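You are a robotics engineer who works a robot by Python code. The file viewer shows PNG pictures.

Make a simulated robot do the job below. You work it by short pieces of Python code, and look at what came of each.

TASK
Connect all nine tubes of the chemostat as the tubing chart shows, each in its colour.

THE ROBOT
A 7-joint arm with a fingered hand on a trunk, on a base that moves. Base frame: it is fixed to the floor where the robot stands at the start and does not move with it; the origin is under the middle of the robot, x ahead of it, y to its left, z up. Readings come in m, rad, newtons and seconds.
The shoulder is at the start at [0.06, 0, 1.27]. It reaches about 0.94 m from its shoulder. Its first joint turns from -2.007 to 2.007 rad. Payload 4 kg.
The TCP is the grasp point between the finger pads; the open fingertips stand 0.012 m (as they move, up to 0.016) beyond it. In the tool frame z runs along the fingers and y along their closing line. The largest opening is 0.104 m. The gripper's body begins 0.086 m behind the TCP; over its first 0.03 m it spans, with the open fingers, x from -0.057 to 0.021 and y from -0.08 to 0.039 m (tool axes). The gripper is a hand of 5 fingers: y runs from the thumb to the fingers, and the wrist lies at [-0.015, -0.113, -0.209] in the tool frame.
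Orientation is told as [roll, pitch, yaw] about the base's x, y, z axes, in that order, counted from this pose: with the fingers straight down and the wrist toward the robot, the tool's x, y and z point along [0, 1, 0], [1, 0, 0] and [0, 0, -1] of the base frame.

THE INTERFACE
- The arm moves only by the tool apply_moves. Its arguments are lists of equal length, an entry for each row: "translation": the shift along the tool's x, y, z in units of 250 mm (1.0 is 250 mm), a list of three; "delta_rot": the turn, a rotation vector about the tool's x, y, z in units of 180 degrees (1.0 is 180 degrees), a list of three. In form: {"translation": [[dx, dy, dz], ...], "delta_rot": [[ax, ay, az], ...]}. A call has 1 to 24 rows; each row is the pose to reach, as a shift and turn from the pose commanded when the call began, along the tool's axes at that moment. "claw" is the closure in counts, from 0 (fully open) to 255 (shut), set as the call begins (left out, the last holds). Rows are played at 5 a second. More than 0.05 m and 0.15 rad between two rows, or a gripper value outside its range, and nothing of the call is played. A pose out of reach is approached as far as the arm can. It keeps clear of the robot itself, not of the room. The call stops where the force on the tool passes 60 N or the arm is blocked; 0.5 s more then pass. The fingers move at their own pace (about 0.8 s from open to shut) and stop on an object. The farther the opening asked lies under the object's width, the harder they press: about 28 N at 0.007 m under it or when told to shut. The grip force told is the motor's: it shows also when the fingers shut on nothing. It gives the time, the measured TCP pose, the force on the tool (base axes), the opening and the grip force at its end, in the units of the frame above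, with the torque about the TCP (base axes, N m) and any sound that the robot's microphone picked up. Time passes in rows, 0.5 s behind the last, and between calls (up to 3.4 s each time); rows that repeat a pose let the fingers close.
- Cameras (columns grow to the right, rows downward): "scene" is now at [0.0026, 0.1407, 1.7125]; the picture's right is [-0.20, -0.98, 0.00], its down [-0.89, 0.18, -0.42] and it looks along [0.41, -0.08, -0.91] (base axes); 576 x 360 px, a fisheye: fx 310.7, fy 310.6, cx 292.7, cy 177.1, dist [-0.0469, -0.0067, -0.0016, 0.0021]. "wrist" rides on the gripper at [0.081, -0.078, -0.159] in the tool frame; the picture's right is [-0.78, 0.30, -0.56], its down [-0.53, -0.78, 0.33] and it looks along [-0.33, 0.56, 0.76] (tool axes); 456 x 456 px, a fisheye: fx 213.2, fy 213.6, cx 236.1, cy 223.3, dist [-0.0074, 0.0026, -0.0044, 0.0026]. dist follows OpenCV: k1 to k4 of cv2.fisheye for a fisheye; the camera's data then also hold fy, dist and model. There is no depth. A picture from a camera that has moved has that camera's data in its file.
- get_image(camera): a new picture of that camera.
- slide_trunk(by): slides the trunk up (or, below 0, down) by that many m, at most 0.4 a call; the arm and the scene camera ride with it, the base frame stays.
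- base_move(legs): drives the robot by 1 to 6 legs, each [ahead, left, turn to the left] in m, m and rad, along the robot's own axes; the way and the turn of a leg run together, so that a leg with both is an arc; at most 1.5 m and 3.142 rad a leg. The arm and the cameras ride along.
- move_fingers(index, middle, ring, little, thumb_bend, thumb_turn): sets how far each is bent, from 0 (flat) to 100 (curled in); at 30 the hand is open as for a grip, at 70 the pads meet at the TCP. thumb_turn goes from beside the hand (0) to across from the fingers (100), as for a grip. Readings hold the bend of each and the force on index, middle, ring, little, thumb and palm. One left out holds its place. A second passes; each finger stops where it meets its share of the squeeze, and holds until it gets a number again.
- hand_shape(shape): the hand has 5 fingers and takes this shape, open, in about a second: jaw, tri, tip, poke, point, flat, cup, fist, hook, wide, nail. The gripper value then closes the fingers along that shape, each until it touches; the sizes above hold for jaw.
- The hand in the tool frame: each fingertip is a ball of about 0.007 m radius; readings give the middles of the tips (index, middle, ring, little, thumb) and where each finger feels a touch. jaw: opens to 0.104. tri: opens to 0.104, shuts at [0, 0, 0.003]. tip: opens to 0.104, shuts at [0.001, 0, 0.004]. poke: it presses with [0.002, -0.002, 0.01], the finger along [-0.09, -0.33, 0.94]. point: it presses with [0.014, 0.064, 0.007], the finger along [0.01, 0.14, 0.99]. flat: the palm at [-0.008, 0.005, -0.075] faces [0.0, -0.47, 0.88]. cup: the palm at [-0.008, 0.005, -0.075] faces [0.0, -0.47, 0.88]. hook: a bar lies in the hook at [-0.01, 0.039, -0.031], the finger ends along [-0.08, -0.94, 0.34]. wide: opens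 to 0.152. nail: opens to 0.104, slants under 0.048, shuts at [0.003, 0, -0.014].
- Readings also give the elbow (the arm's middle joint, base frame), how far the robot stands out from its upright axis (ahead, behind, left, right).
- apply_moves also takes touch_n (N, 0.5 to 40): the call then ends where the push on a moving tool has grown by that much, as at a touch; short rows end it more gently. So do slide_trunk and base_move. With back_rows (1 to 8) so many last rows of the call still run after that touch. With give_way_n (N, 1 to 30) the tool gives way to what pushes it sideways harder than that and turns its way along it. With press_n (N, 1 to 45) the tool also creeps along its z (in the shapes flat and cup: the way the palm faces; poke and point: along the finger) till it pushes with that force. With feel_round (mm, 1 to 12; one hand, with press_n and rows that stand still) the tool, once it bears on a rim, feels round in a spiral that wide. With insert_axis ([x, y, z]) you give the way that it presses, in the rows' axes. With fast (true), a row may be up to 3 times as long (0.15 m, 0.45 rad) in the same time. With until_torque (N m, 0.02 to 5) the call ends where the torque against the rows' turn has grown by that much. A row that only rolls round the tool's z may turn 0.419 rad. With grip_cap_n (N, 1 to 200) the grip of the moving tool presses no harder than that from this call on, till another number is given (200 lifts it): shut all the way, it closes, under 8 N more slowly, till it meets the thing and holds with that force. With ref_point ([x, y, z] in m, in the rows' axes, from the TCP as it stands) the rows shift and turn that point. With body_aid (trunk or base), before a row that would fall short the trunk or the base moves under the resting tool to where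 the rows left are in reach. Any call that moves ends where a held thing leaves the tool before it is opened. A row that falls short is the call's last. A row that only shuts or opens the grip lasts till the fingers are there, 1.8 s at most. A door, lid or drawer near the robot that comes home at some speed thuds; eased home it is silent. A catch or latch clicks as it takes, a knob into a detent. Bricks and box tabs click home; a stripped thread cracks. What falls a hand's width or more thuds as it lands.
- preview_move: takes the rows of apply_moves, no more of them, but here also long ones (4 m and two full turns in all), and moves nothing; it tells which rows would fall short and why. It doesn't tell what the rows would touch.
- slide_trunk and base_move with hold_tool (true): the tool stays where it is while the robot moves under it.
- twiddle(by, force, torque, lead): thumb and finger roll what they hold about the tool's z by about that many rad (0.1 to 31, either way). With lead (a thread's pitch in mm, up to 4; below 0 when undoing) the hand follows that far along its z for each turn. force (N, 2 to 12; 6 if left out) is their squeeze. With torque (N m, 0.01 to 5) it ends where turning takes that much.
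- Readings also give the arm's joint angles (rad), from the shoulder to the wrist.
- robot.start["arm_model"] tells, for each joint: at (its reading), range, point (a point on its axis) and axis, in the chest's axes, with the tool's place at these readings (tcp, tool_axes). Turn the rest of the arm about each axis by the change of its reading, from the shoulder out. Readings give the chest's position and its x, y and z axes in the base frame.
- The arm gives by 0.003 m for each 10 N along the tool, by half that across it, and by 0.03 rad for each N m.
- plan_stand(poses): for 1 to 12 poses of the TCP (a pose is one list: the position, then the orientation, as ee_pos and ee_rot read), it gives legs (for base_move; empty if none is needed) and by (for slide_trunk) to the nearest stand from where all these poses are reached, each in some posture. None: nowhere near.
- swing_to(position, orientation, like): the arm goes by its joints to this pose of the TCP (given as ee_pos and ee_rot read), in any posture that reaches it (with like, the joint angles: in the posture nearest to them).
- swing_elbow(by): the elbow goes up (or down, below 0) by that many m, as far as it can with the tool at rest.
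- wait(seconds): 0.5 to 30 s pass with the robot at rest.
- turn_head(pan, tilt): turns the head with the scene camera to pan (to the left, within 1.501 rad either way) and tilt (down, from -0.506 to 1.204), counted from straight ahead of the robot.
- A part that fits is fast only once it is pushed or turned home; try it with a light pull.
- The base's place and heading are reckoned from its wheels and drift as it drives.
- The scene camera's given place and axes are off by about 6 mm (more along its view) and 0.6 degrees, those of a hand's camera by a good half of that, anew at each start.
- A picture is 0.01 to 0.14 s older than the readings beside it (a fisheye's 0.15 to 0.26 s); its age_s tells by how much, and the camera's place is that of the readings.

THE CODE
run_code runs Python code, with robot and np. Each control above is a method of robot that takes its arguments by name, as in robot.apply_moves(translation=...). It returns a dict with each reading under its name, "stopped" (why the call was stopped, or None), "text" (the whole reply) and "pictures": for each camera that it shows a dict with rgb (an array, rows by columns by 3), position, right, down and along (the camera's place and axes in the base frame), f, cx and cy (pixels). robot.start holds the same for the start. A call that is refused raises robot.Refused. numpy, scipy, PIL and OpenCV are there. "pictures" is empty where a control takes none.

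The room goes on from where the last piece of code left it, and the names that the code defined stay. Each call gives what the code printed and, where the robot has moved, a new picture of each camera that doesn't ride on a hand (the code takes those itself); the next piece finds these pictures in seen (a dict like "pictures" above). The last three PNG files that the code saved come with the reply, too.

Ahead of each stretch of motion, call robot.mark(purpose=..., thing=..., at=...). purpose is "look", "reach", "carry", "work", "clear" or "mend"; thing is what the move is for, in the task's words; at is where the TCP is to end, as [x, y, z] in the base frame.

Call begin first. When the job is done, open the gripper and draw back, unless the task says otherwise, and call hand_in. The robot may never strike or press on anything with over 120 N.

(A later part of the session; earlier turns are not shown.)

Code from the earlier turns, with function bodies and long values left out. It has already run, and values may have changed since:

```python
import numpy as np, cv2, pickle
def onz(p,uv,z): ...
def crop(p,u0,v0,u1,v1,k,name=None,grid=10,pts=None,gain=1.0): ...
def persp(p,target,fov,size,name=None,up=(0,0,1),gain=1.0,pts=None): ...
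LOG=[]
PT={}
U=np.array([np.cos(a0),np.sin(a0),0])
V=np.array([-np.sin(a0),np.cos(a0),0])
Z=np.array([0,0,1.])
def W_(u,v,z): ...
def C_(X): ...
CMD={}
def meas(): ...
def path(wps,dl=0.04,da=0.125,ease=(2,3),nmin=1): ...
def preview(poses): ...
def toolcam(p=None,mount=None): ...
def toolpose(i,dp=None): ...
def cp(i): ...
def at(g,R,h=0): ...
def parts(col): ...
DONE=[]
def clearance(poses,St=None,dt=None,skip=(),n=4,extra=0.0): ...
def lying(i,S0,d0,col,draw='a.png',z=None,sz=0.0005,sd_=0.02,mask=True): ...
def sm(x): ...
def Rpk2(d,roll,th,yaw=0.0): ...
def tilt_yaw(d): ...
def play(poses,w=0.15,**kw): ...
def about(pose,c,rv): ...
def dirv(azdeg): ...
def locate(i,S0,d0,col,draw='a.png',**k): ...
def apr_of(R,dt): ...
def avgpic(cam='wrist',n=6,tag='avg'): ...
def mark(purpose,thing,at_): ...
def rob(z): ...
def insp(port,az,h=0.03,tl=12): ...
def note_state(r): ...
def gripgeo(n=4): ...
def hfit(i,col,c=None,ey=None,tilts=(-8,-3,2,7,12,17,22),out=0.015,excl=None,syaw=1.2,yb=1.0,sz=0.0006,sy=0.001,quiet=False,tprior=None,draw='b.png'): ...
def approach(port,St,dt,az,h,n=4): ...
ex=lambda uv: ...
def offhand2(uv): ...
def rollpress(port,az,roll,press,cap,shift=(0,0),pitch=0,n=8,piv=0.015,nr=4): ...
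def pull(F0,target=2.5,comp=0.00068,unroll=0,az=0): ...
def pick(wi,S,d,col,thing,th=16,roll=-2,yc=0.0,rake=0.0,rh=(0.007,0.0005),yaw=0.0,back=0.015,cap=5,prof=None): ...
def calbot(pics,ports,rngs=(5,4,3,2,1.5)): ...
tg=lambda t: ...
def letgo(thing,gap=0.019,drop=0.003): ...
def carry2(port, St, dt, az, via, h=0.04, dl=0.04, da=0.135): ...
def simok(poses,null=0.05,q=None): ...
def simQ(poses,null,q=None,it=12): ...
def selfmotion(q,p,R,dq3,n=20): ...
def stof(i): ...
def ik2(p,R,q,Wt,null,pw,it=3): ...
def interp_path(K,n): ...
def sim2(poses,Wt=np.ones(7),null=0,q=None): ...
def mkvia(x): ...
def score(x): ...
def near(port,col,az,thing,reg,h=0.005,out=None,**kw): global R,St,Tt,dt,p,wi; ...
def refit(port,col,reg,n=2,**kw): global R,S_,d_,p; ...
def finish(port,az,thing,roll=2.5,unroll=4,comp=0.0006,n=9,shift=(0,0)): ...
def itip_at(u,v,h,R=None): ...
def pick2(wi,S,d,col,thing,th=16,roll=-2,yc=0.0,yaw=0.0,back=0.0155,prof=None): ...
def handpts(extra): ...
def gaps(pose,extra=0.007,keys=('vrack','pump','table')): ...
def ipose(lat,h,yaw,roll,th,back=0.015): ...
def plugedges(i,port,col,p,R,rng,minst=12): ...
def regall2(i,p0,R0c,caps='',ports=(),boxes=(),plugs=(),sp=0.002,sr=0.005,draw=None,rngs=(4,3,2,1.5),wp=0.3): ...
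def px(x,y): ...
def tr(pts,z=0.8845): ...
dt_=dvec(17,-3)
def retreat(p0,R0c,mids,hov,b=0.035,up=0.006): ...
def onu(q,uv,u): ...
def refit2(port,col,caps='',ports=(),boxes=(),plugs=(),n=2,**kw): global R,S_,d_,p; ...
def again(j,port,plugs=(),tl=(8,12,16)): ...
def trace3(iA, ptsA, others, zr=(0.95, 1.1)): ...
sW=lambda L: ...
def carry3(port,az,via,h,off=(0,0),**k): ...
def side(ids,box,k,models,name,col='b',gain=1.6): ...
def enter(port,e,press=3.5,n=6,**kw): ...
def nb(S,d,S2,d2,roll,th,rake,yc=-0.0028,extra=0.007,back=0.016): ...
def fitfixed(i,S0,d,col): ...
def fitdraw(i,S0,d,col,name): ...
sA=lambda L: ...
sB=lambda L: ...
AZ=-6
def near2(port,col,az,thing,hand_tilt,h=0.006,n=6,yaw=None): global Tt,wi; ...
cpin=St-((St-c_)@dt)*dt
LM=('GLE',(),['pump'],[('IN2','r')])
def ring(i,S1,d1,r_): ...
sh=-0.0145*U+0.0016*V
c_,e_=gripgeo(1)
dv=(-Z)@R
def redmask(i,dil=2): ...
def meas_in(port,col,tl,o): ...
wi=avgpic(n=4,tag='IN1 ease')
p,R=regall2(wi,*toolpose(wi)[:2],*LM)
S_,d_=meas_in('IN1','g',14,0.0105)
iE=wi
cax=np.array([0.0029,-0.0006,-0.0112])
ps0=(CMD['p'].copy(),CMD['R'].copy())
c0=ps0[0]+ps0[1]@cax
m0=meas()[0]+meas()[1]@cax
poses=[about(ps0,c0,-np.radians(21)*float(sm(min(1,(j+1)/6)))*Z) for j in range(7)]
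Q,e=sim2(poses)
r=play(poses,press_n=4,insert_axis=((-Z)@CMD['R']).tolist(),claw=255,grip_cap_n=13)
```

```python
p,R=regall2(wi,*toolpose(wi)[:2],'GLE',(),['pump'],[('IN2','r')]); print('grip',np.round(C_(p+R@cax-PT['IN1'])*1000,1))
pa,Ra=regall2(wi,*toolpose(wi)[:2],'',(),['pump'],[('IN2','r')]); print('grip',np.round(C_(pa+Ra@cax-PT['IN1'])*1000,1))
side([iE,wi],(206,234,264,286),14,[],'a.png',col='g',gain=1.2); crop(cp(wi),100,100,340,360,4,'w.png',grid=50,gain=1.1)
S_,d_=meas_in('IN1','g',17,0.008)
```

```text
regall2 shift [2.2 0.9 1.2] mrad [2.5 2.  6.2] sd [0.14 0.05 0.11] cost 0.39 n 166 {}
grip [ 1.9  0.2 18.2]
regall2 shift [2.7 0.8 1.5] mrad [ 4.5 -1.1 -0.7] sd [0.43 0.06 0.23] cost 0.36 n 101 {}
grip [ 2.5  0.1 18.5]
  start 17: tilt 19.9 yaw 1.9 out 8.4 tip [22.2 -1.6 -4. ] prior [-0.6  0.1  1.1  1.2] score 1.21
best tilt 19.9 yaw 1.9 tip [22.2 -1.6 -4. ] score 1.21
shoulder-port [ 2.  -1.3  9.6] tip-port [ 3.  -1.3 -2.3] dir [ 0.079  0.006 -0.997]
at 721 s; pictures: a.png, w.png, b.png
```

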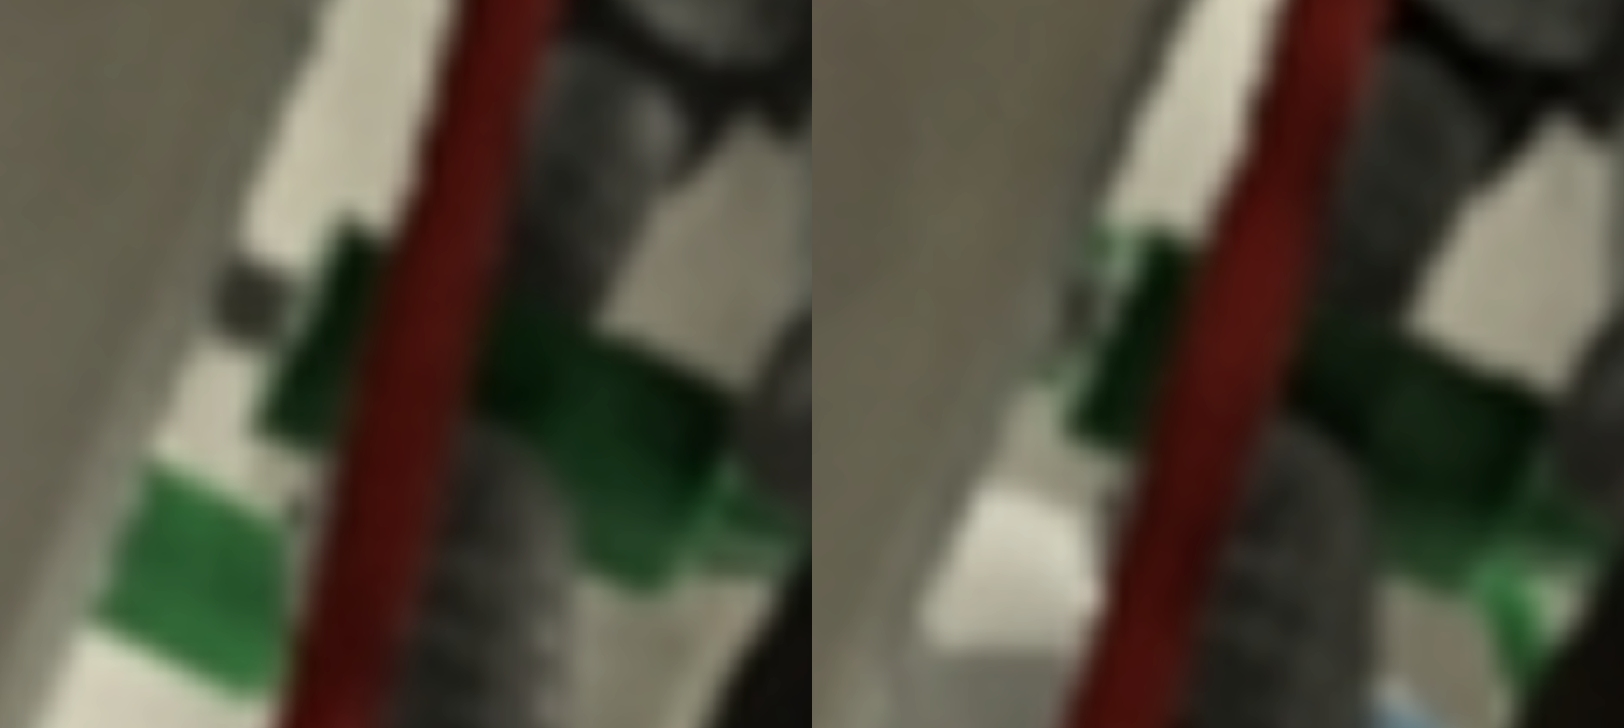

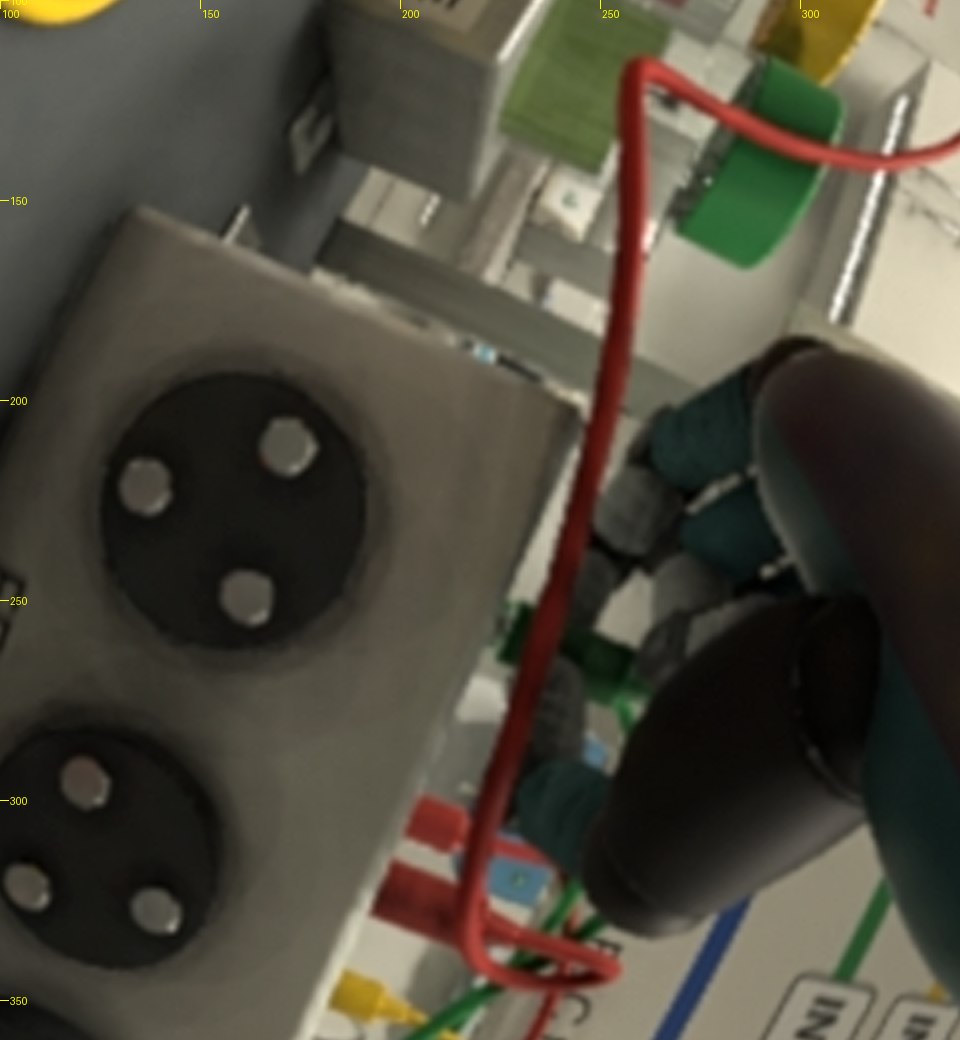

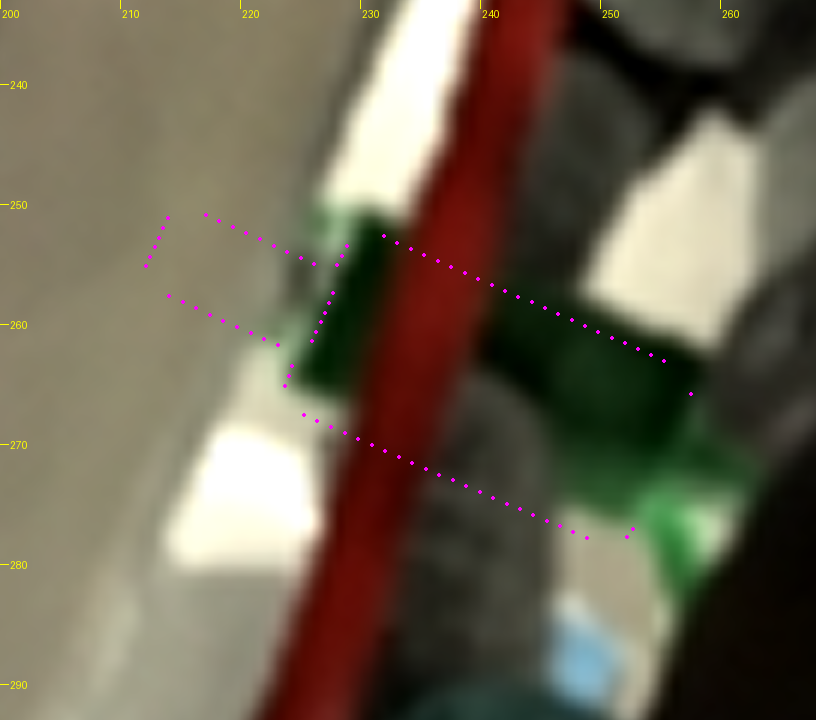

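```python
AZ=-27
r=rollpress('IN1',AZ,2,14,21,shift=(0.0012,-0.0006),n=7,piv=0.012)
wi=avgpic(n=4,tag='IN1 pressed'); LM=('GLE',(),['pump'],[('IN2','r')]); p,R=regall2(wi,*toolpose(wi)[:2],*LM); print('grip',np.round(C_(p+R@cax-PT['IN1'])*1000,1))
dv=(-Z)@R; Ss=(PT['IN1']-p)@R
side([wi-1,wi],(210,234,274,290),13,[(Ss,dv)],'a.png',col='g',gain=1.3)
```

```text
t 723.2 uvz [ 0.811  -0.066   0.9777] F(uvz) [1.4 0.2 8.4] w 0.0022 g 21.4 ff [18.3, 0.0, 0.0, 0.1, 18.7, 0.0] q [-0.74  1.14 -0.08  1.7   0.57 -1.08 -1.46] stop None ['mean force: [1.79, -0.7, 9.64]', 'touch: [[0.0034, 0.0054, -0.0133], -, -, -, [0.0029, -0.006, -0.0127]]', 'heard: snap']
sank 9.1 [0.0046, 0.0078, -0.0136] [0.0013, -0.0103, -0.0163] M about grip uvz [ 0.023 -0.006  0.05 ] heard snap
regall2 shift [ 2.2 -0.2  2.4] mrad [ 6.4 -9.6 -0.2] sd [0.14 0.06 0.13] cost 0.66 n 157 {}
grip [ 3.4  0.2 11.6]
at 723 s; pictures: scene, a.png
```

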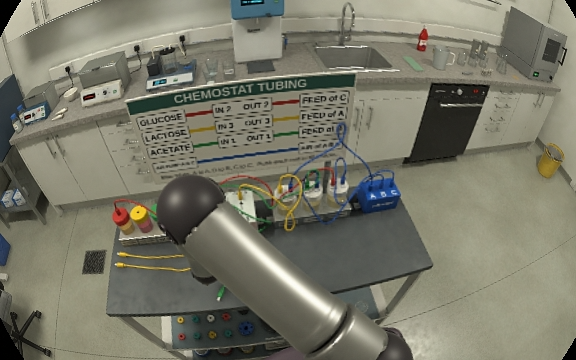

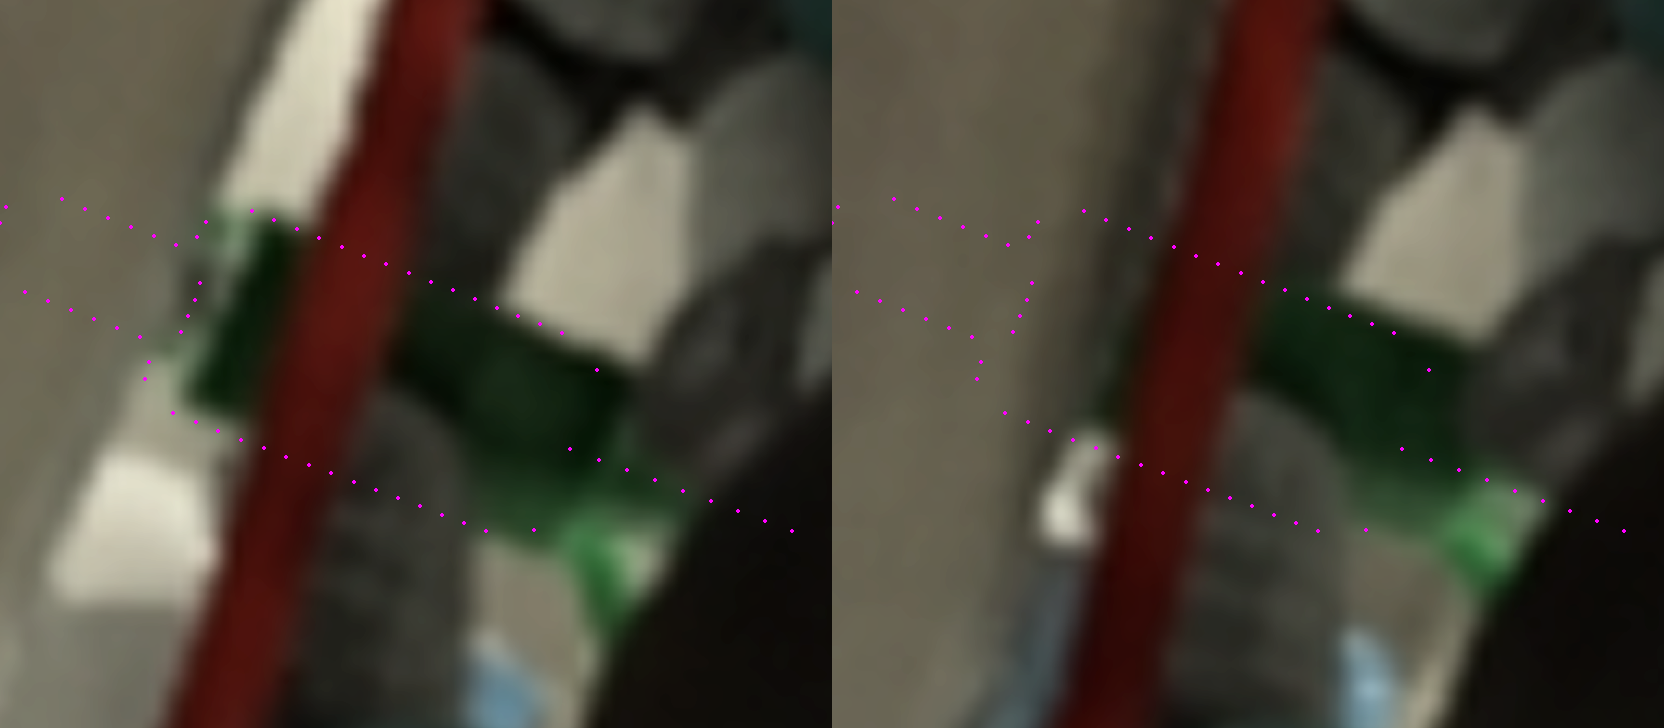

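```python
import inspect
mark('work','light pull on the green plug in IN 1',CMD['p']+0.004*Z)
r=pull(9,unroll=2,az=AZ,comp=0.00057)
wi=avgpic(n=3,tag='IN1 pulled'); crop(cp(wi),100,100,400,400,3,'w.png',grid=50,gain=1.1)
```

```text
t 725.1 uvz [ 0.8116 -0.0673  0.9815] F(uvz) [-0.6  0.4 -6.1] w 0.0016 g 8.8 ff [8.8, 0.0, 0.1, 0.0, 8.9, 0.0] q [-0.75  1.12 -0.09  1.71  0.59 -1.05 -1.5 ] stop None ['mean force: [0.77, 0.26, -5.68]', 'touch: [[0.0044, 0.0061, -0.0138], -, -, -, [0.0029, -0.0069, -0.0135]]']
   err mm [-1.2 -0.3 -3.2] mrad [-8.  -3.6 -5.8]
rose 3.8 None mean F [0.77, 0.26, -5.68] [0.004, 0.0078, -0.0127]
at 725 s; pictures: scene, w.png
```

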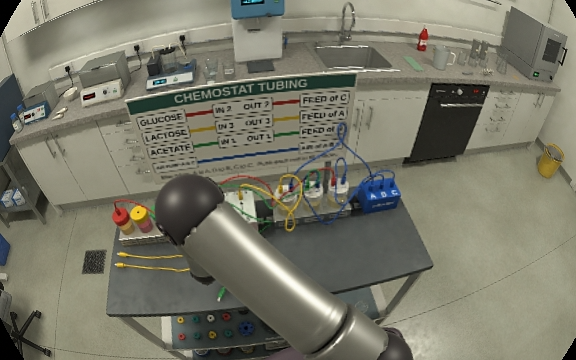

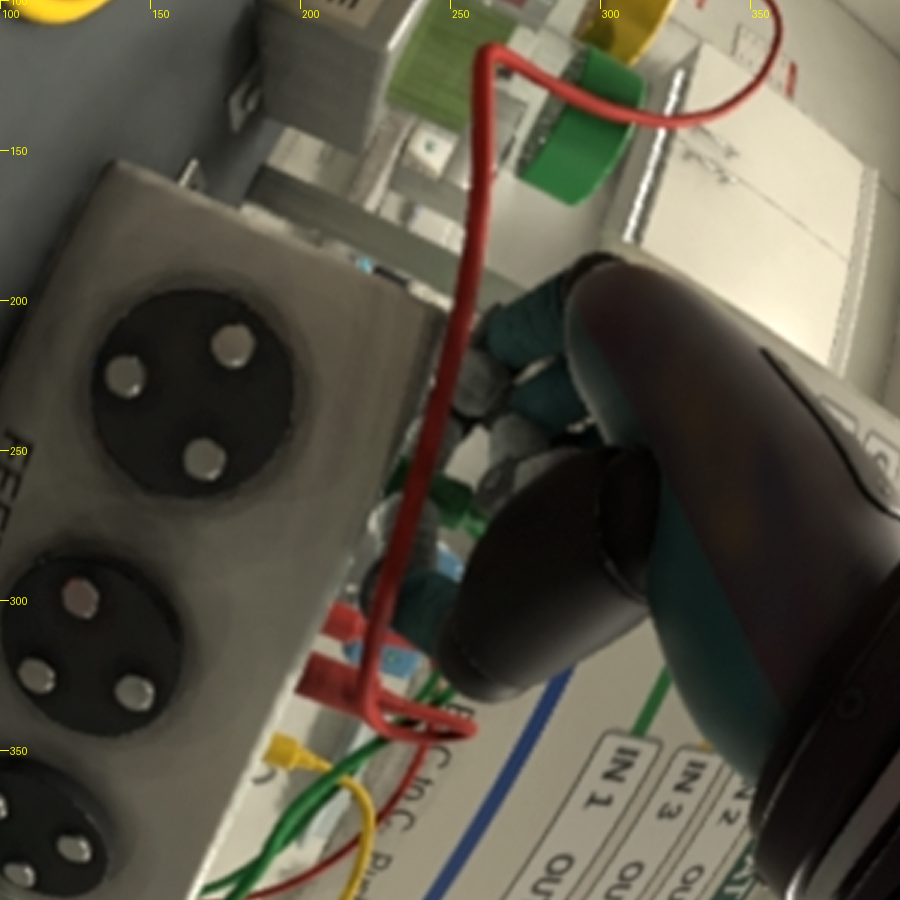

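```python
DONE.append('IN1')
si=avgpic('scene',n=6,tag='before leave IN1')
crop(cp(si),170,240,290,330,8,'a.png',grid=10,gain=1.3)
crop(cp(si),100,160,400,330,3,'b.png',grid=20,gain=1.2)
print(C_(CMD['p']),C_(meas()[0]))
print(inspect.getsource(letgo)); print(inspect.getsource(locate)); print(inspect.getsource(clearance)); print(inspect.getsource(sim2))
```

```text
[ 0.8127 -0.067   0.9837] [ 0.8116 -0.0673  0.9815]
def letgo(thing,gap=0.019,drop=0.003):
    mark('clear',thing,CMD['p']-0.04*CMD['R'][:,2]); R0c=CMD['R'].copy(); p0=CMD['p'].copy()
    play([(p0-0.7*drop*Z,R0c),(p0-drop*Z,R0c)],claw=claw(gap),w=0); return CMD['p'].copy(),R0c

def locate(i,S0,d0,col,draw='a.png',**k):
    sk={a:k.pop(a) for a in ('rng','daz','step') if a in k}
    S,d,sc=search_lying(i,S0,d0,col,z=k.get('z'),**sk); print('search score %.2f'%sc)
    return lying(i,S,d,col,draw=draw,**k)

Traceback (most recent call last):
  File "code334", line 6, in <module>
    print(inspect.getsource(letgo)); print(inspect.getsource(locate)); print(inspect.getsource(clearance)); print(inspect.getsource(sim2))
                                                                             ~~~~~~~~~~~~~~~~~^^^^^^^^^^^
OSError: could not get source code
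at 725 s; pictures: a.png, b.png
```

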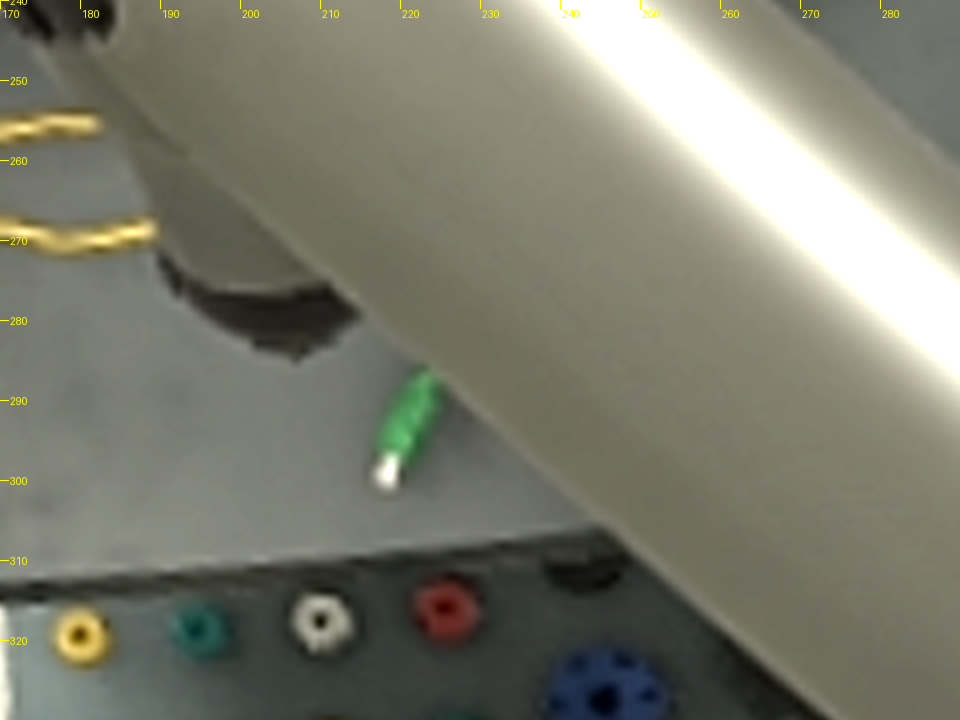

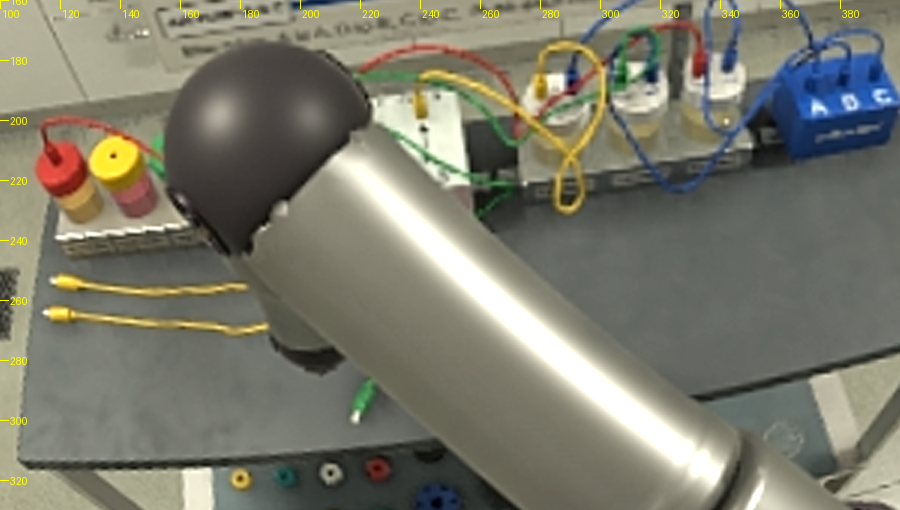

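```python
q=cp(si)
a=onz(q,(218.3,299.6),0.8883); b=onz(q,(219.6,296.8),0.8883); c=onz(q,(223.7,286.5),0.8883)
print(C_(np.ravel(a)),C_(np.ravel(b)),C_(np.ravel(c)))
d=np.ravel(a)-np.ravel(c); d/=np.linalg.norm(d); print(np.degrees(np.arctan2(d@V,d@U)))
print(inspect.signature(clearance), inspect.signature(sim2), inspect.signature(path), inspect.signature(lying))
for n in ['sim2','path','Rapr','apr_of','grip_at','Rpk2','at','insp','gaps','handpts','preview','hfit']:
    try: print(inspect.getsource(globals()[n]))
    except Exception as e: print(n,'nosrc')
print(parts('g'))
```

```text
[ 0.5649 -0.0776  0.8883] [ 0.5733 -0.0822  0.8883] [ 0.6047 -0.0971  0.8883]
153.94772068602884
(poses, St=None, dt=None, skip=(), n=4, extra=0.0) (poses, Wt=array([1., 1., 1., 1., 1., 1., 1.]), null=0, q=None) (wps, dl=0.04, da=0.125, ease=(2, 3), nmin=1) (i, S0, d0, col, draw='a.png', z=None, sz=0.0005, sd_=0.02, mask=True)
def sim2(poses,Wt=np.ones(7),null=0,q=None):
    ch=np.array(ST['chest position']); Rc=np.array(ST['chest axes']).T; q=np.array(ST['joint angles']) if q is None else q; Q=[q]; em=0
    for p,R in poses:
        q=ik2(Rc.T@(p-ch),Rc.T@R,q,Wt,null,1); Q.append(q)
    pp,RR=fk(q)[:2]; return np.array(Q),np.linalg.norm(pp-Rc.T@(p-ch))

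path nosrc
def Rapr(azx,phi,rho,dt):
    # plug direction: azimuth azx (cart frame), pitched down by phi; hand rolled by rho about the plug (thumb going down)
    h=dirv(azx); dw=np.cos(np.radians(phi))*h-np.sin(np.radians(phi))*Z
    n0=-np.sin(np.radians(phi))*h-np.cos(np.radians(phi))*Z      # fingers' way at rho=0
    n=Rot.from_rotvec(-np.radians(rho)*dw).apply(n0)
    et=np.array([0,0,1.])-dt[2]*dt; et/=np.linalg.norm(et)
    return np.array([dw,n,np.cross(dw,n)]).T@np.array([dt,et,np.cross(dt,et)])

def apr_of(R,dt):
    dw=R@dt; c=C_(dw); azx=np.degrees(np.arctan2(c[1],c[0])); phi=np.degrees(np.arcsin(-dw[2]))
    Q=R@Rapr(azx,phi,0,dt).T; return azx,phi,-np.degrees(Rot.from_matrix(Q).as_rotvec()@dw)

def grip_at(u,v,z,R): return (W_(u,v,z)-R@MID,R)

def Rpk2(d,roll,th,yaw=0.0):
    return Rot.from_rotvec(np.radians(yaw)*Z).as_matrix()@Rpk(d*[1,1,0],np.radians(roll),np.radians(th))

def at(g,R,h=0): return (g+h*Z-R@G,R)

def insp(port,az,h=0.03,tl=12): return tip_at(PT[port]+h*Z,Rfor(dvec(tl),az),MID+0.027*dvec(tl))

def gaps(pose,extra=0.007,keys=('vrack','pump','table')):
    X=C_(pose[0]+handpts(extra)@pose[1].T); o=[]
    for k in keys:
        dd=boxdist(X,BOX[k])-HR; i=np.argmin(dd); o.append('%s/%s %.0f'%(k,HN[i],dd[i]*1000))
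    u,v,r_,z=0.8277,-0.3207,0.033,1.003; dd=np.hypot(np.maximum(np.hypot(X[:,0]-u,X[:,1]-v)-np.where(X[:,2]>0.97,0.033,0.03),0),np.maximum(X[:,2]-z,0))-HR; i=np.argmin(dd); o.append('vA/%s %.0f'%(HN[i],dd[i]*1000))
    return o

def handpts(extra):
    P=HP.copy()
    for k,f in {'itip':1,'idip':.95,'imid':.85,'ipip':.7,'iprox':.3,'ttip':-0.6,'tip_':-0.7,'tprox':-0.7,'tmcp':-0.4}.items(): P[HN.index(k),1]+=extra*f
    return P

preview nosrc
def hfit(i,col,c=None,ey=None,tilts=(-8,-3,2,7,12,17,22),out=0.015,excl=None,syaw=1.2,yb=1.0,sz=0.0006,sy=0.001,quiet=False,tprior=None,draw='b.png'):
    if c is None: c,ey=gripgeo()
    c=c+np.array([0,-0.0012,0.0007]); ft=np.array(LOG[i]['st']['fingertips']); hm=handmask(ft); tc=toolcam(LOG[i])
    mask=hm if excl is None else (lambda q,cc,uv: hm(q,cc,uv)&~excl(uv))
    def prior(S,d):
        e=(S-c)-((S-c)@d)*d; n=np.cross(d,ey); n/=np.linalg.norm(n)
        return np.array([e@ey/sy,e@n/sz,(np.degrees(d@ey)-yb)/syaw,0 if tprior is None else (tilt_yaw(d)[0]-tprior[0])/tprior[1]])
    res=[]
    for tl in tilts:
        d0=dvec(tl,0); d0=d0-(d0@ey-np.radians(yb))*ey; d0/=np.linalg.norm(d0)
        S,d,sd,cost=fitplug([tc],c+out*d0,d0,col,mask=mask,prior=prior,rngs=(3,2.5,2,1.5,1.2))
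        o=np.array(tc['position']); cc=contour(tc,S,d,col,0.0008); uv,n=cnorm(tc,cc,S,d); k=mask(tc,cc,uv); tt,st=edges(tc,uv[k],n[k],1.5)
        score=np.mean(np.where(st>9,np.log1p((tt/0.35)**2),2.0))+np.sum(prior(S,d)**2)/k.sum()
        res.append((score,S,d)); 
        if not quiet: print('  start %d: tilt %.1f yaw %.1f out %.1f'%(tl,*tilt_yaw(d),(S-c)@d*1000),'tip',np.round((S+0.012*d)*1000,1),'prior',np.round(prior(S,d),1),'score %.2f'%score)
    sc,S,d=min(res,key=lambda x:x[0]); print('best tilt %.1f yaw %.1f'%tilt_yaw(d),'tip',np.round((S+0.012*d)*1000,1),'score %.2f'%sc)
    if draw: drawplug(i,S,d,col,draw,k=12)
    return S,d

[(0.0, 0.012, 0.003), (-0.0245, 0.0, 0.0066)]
at 725 s; pictures: none, as the robot has not moved
```

```python
S=W_(0.5733,-0.0822,0.8883); d=dirv(154)
S,d=locate(si,S,d,'g',rng=0.008,daz=15,sz=0.0004,sd_=0.03)
print(C_(S),np.degrees(np.arctan2(d@V,d@U)))
Rp=Rpk2(d,-1.5,17); g=S-0.016*d; g[2]=0.8888; hov=at(g-0.0028*Rp[:,1]*[1,1,0],Rp,0.027)
p0=CMD['p']-0.002*Z; R0c=CMD['R'].copy(); print(apr_of(R0c,dt_),C_(R0c[:,2]))
mids=[(0.72,-0.03,1.015,153,68,0),(0.635,-0.075,0.975,154,22,0)]
ps=retreat(p0,R0c,mids,hov,b=0.035,up=0.01); print(len(ps))
clearance(ps,n=6,extra=0.007)
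Q,e=sim2(ps); print(np.round(Q[::3],2),e); preview(ps)
```

```text
search score 1.26
lying S [ 0.5739 -0.0817  0.8882] az 153.4 el -0.3 cost 0.45
[ 0.5739 -0.0817  0.8882] 153.40276218609847
(np.float64(-92.9618025193948), np.float64(87.5141856313239), np.float64(-112.93226581545485)) [ 0.8598 -0.43   -0.2755]
17
clearance: ['plug IN1/itip row0 9mm', 'pump/itip row0 11mm', 'table/itip row16 27mm', 'plug IN2/tprox row0 33mm', 'bA/ipip row0 51mm', 'plug OUT1/itip row0 53mm']
[[-0.75  1.12 -0.09  1.71  0.59 -1.05 -1.5 ]
 [-0.8   1.   -0.01  1.82  0.69 -1.02 -1.51]
 [-0.69  0.81  0.09  1.9   0.7  -0.7  -1.41]
 [-0.44  0.73  0.25  1.98  0.51 -0.42 -1.2 ]
 [-0.03  0.82  0.55  2.01  0.23 -0.2  -1.02]
 [ 0.29  1.12  0.76  1.99  0.06 -0.03 -1.04]] 2.948631690603614e-11
17 rows; every row is in reach
fingertips at the last pose, as now bent (base frame): [[0.579, 0.145, 0.915], [0.603, 0.131, 0.955], [0.621, 0.128, 0.956], [0.633, 0.125, 0.958], [0.579, 0.126, 0.916]]
at 725 s; pictures: scene, a.png
```

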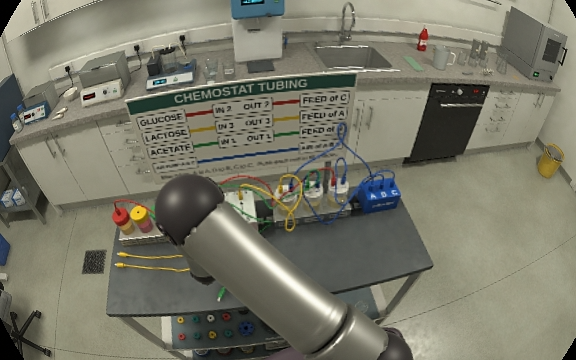

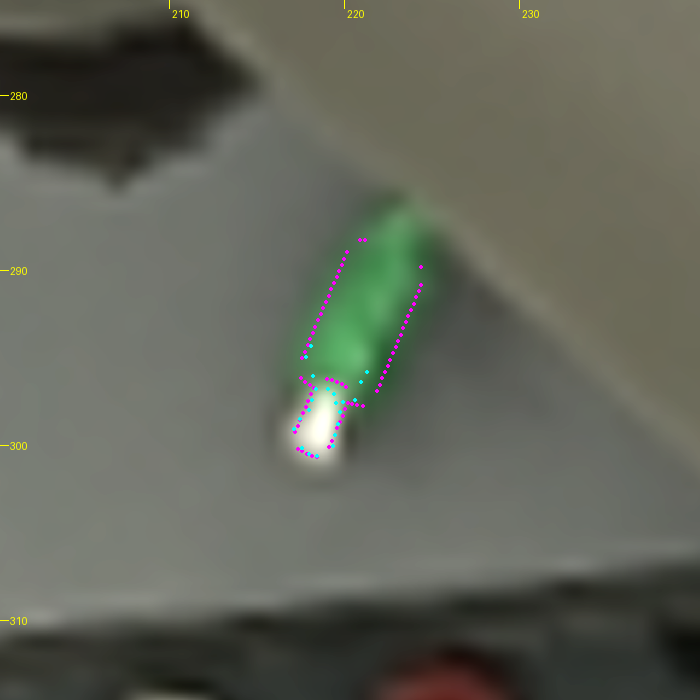

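```python
p0,R0c=letgo('green plug in IN 1',gap=0.018,drop=0.002)
ps=retreat(p0,R0c,mids,hov,b=0.035,up=0.01)
mark('reach','green tube, free plug',at(g,Rp)[0])
r=play(ps,w=0.7)
wi=avgpic(n=3,tag='hover g1a'); crop(cp(wi),0,0,456,456,2,'w.png',grid=50,gain=1.1)
S,d=locate(wi,S,d,'g',rng=0.012,daz=18,sz=0.0004,sd_=0.03)
si=avgpic('scene',n=4,tag='hover g1a'); crop(cp(si),100,160,400,330,3,'b.png',grid=20,gain=1.2)
```

```text
t 726.1 uvz [ 0.8117 -0.0667  0.9818] F(uvz) [-0.3 -0.4 -0.7] w 0.0178 g 0.0 ff [0.0, 0.1, 0.0, 0.0, 0.0, 0.1] q [-0.75  1.13 -0.09  1.7   0.59 -1.05 -1.5 ] stop None []
   err mm [-1.   0.3  0.1] mrad [-5.  -2.9 -4.8]
t 730.0 uvz [ 0.5834 -0.0886  0.901 ] F(uvz) [-0.6  0.2  0.2] w 0.0179 g 0.0 ff [0.1, 0.0, 0.0, 0.0, 0.0, 0.1] q [ 0.34  1.21  0.78  1.97  0.06  0.01 -1.08] stop None []
   err mm [-2.5  0.8 -0.2] mrad [-6.4 -2.1 -5. ]
search score 1.23
lying S [ 0.5709 -0.0833  0.8877] az 153.1 el -2.4 cost 0.33
at 730 s; pictures: scene, w.png, a.png, b.png
```

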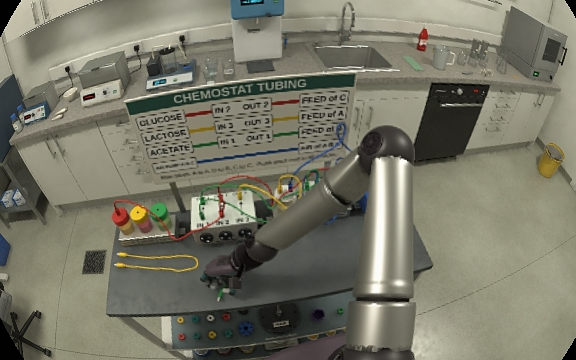

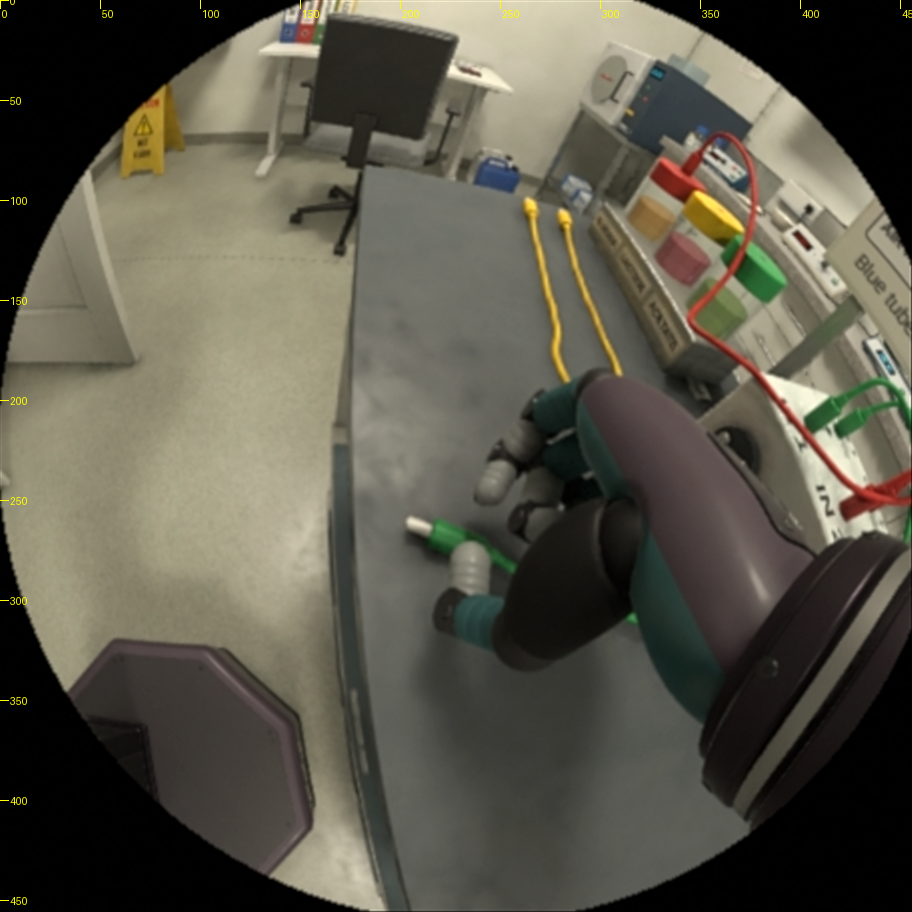

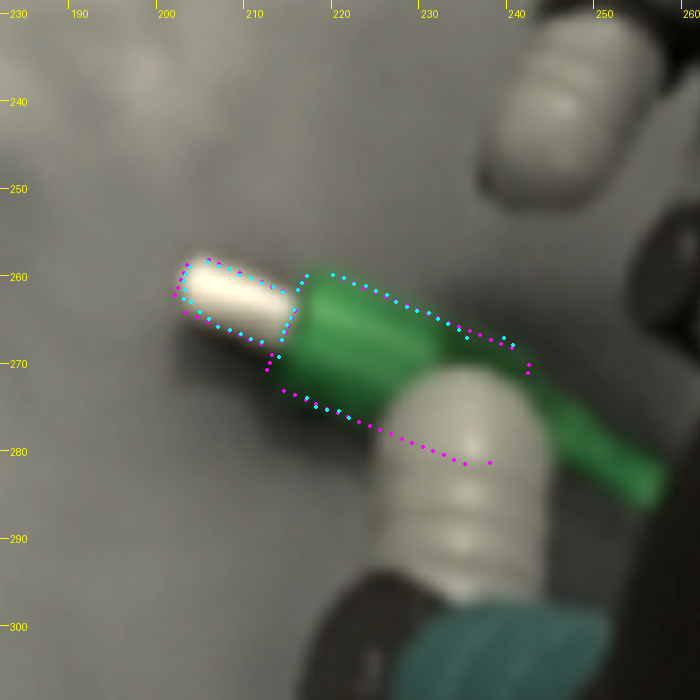

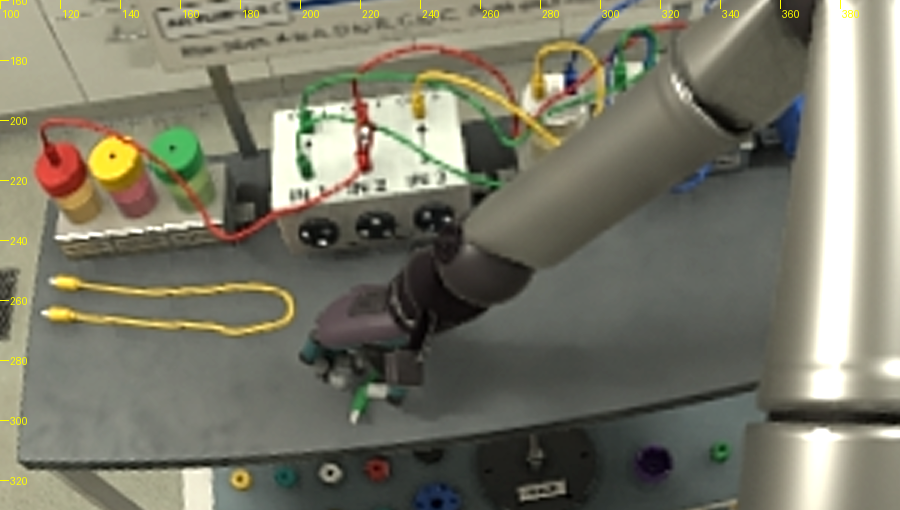

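```python
wj=avgpic(n=6,tag='pump from g1a')
persp(cp(wj),W_(0.815,-0.09,0.99),np.radians(35) if False else 35,900,'a.png',gain=1.2)
p_,R_=regall2(wj,*toolpose(wj)[:2],'GLE',(),['pump'],[('IN1','g'),('IN2','r')],draw='b.png')
crop(cp(si),185,165,275,235,10,'c.png',grid=10,gain=1.2)
```

```text
regall2 shift [ 3.5  1.7 -0.5] mrad [-0.4 -6.3 -4.2] sd [0.46 0.25 0.62] cost 0.46 n 246 {}
at 730 s; pictures: a.png, b.png, c.png
```

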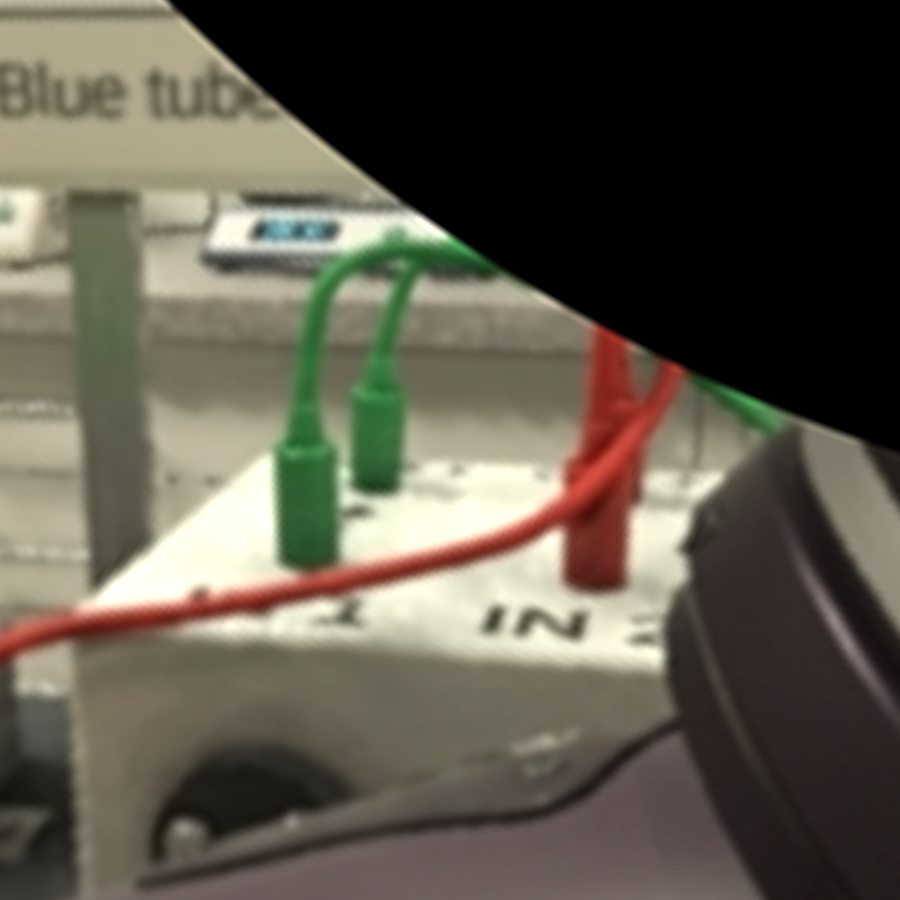

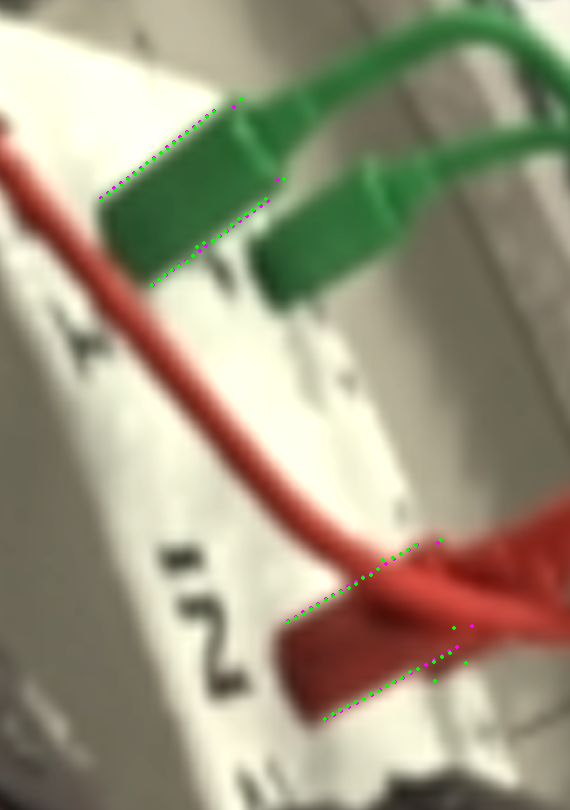

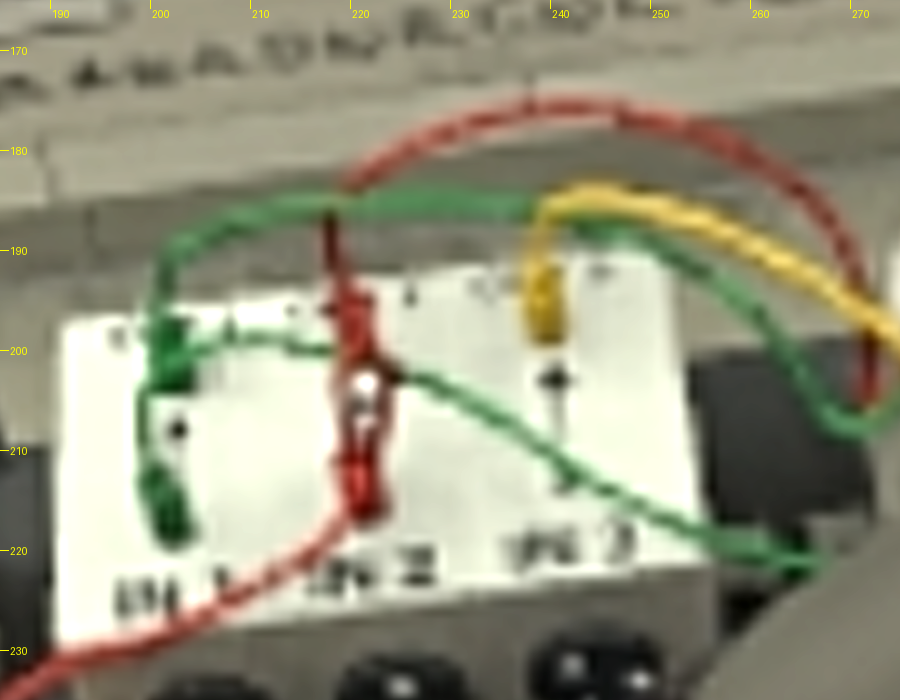

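```python
S[2]=0.8883
res=pick(wi,S,d,'g','green tube, free plug',th=17,roll=-1.5,yc=-0.0028,rake=0.0015,back=0.016)
if res: wi,St,dt=res
crop(cp(wi),160,190,320,340,6,'w.png',grid=50,gain=1.2)
```

```text
t 732.5 uvz [ 0.5834 -0.0925  0.8748] F(uvz) [0.7 0.2 1.6] w 0.019 g 0.0 ff [0.0, 0.0, 0.0, 0.0, 0.8, 0.0] q [ 0.35  1.29  0.76  1.94  0.02 -0.02 -1.11] stop stopped in row 10: the force on the tool changed by as much as was asked; the commanded pose now lies on the row's line, as far along as the tool got ['touch: [-, -, -, -, [-0.0019, -0.0188, -0.0076]]', "stopped in row 10: the force on the tool changed by as much as was asked; the commanded pose now lies on the row's line, as far along as the tool got"]
pinch centre off goal mm [1.3 0.  0.6] [None, None, None, None, [-0.0019, -0.0188, -0.0076]]
t 734.8 uvz [ 0.5825 -0.0927  0.8726] F(uvz) [ 0.4 -1.8  2.4] w 0.0095 g 4.6 ff [3.9, 0.1, 0.0, 0.0, 5.8, 0.0] q [ 0.35  1.29  0.76  1.94  0.02 -0.02 -1.11] stop None ['mean force: [0.03, -0.35, 3.3]', 'touch: [[0.0028, 0.006, -0.0139], -, -, -, [0.0018, -0.0101, -0.0131]]']
[0.0028, 0.0117, -0.0146] [0.003, -0.0128, -0.0162] [[0.0028, 0.006, -0.0139], None, None, None, [0.0018, -0.0101, -0.0131]]
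contact middle [  2.3  -2.  -13.5]
  start 17: tilt 21.2 yaw -0.6 out 14.0 tip [26.6 -1.8 -3.5] prior [ 1.7 -0.4 -0.3  0.7] score 0.80
  start 21: tilt 19.8 yaw 3.3 out 14.1 tip [26.7 -1.4 -3.8] prior [0.3 0.2 1.3 0.3] score 1.04
best tilt 21.2 yaw -0.6 tip [26.6 -1.8 -3.5] score 0.80
at 735 s; pictures: scene, b.png, w.png
```

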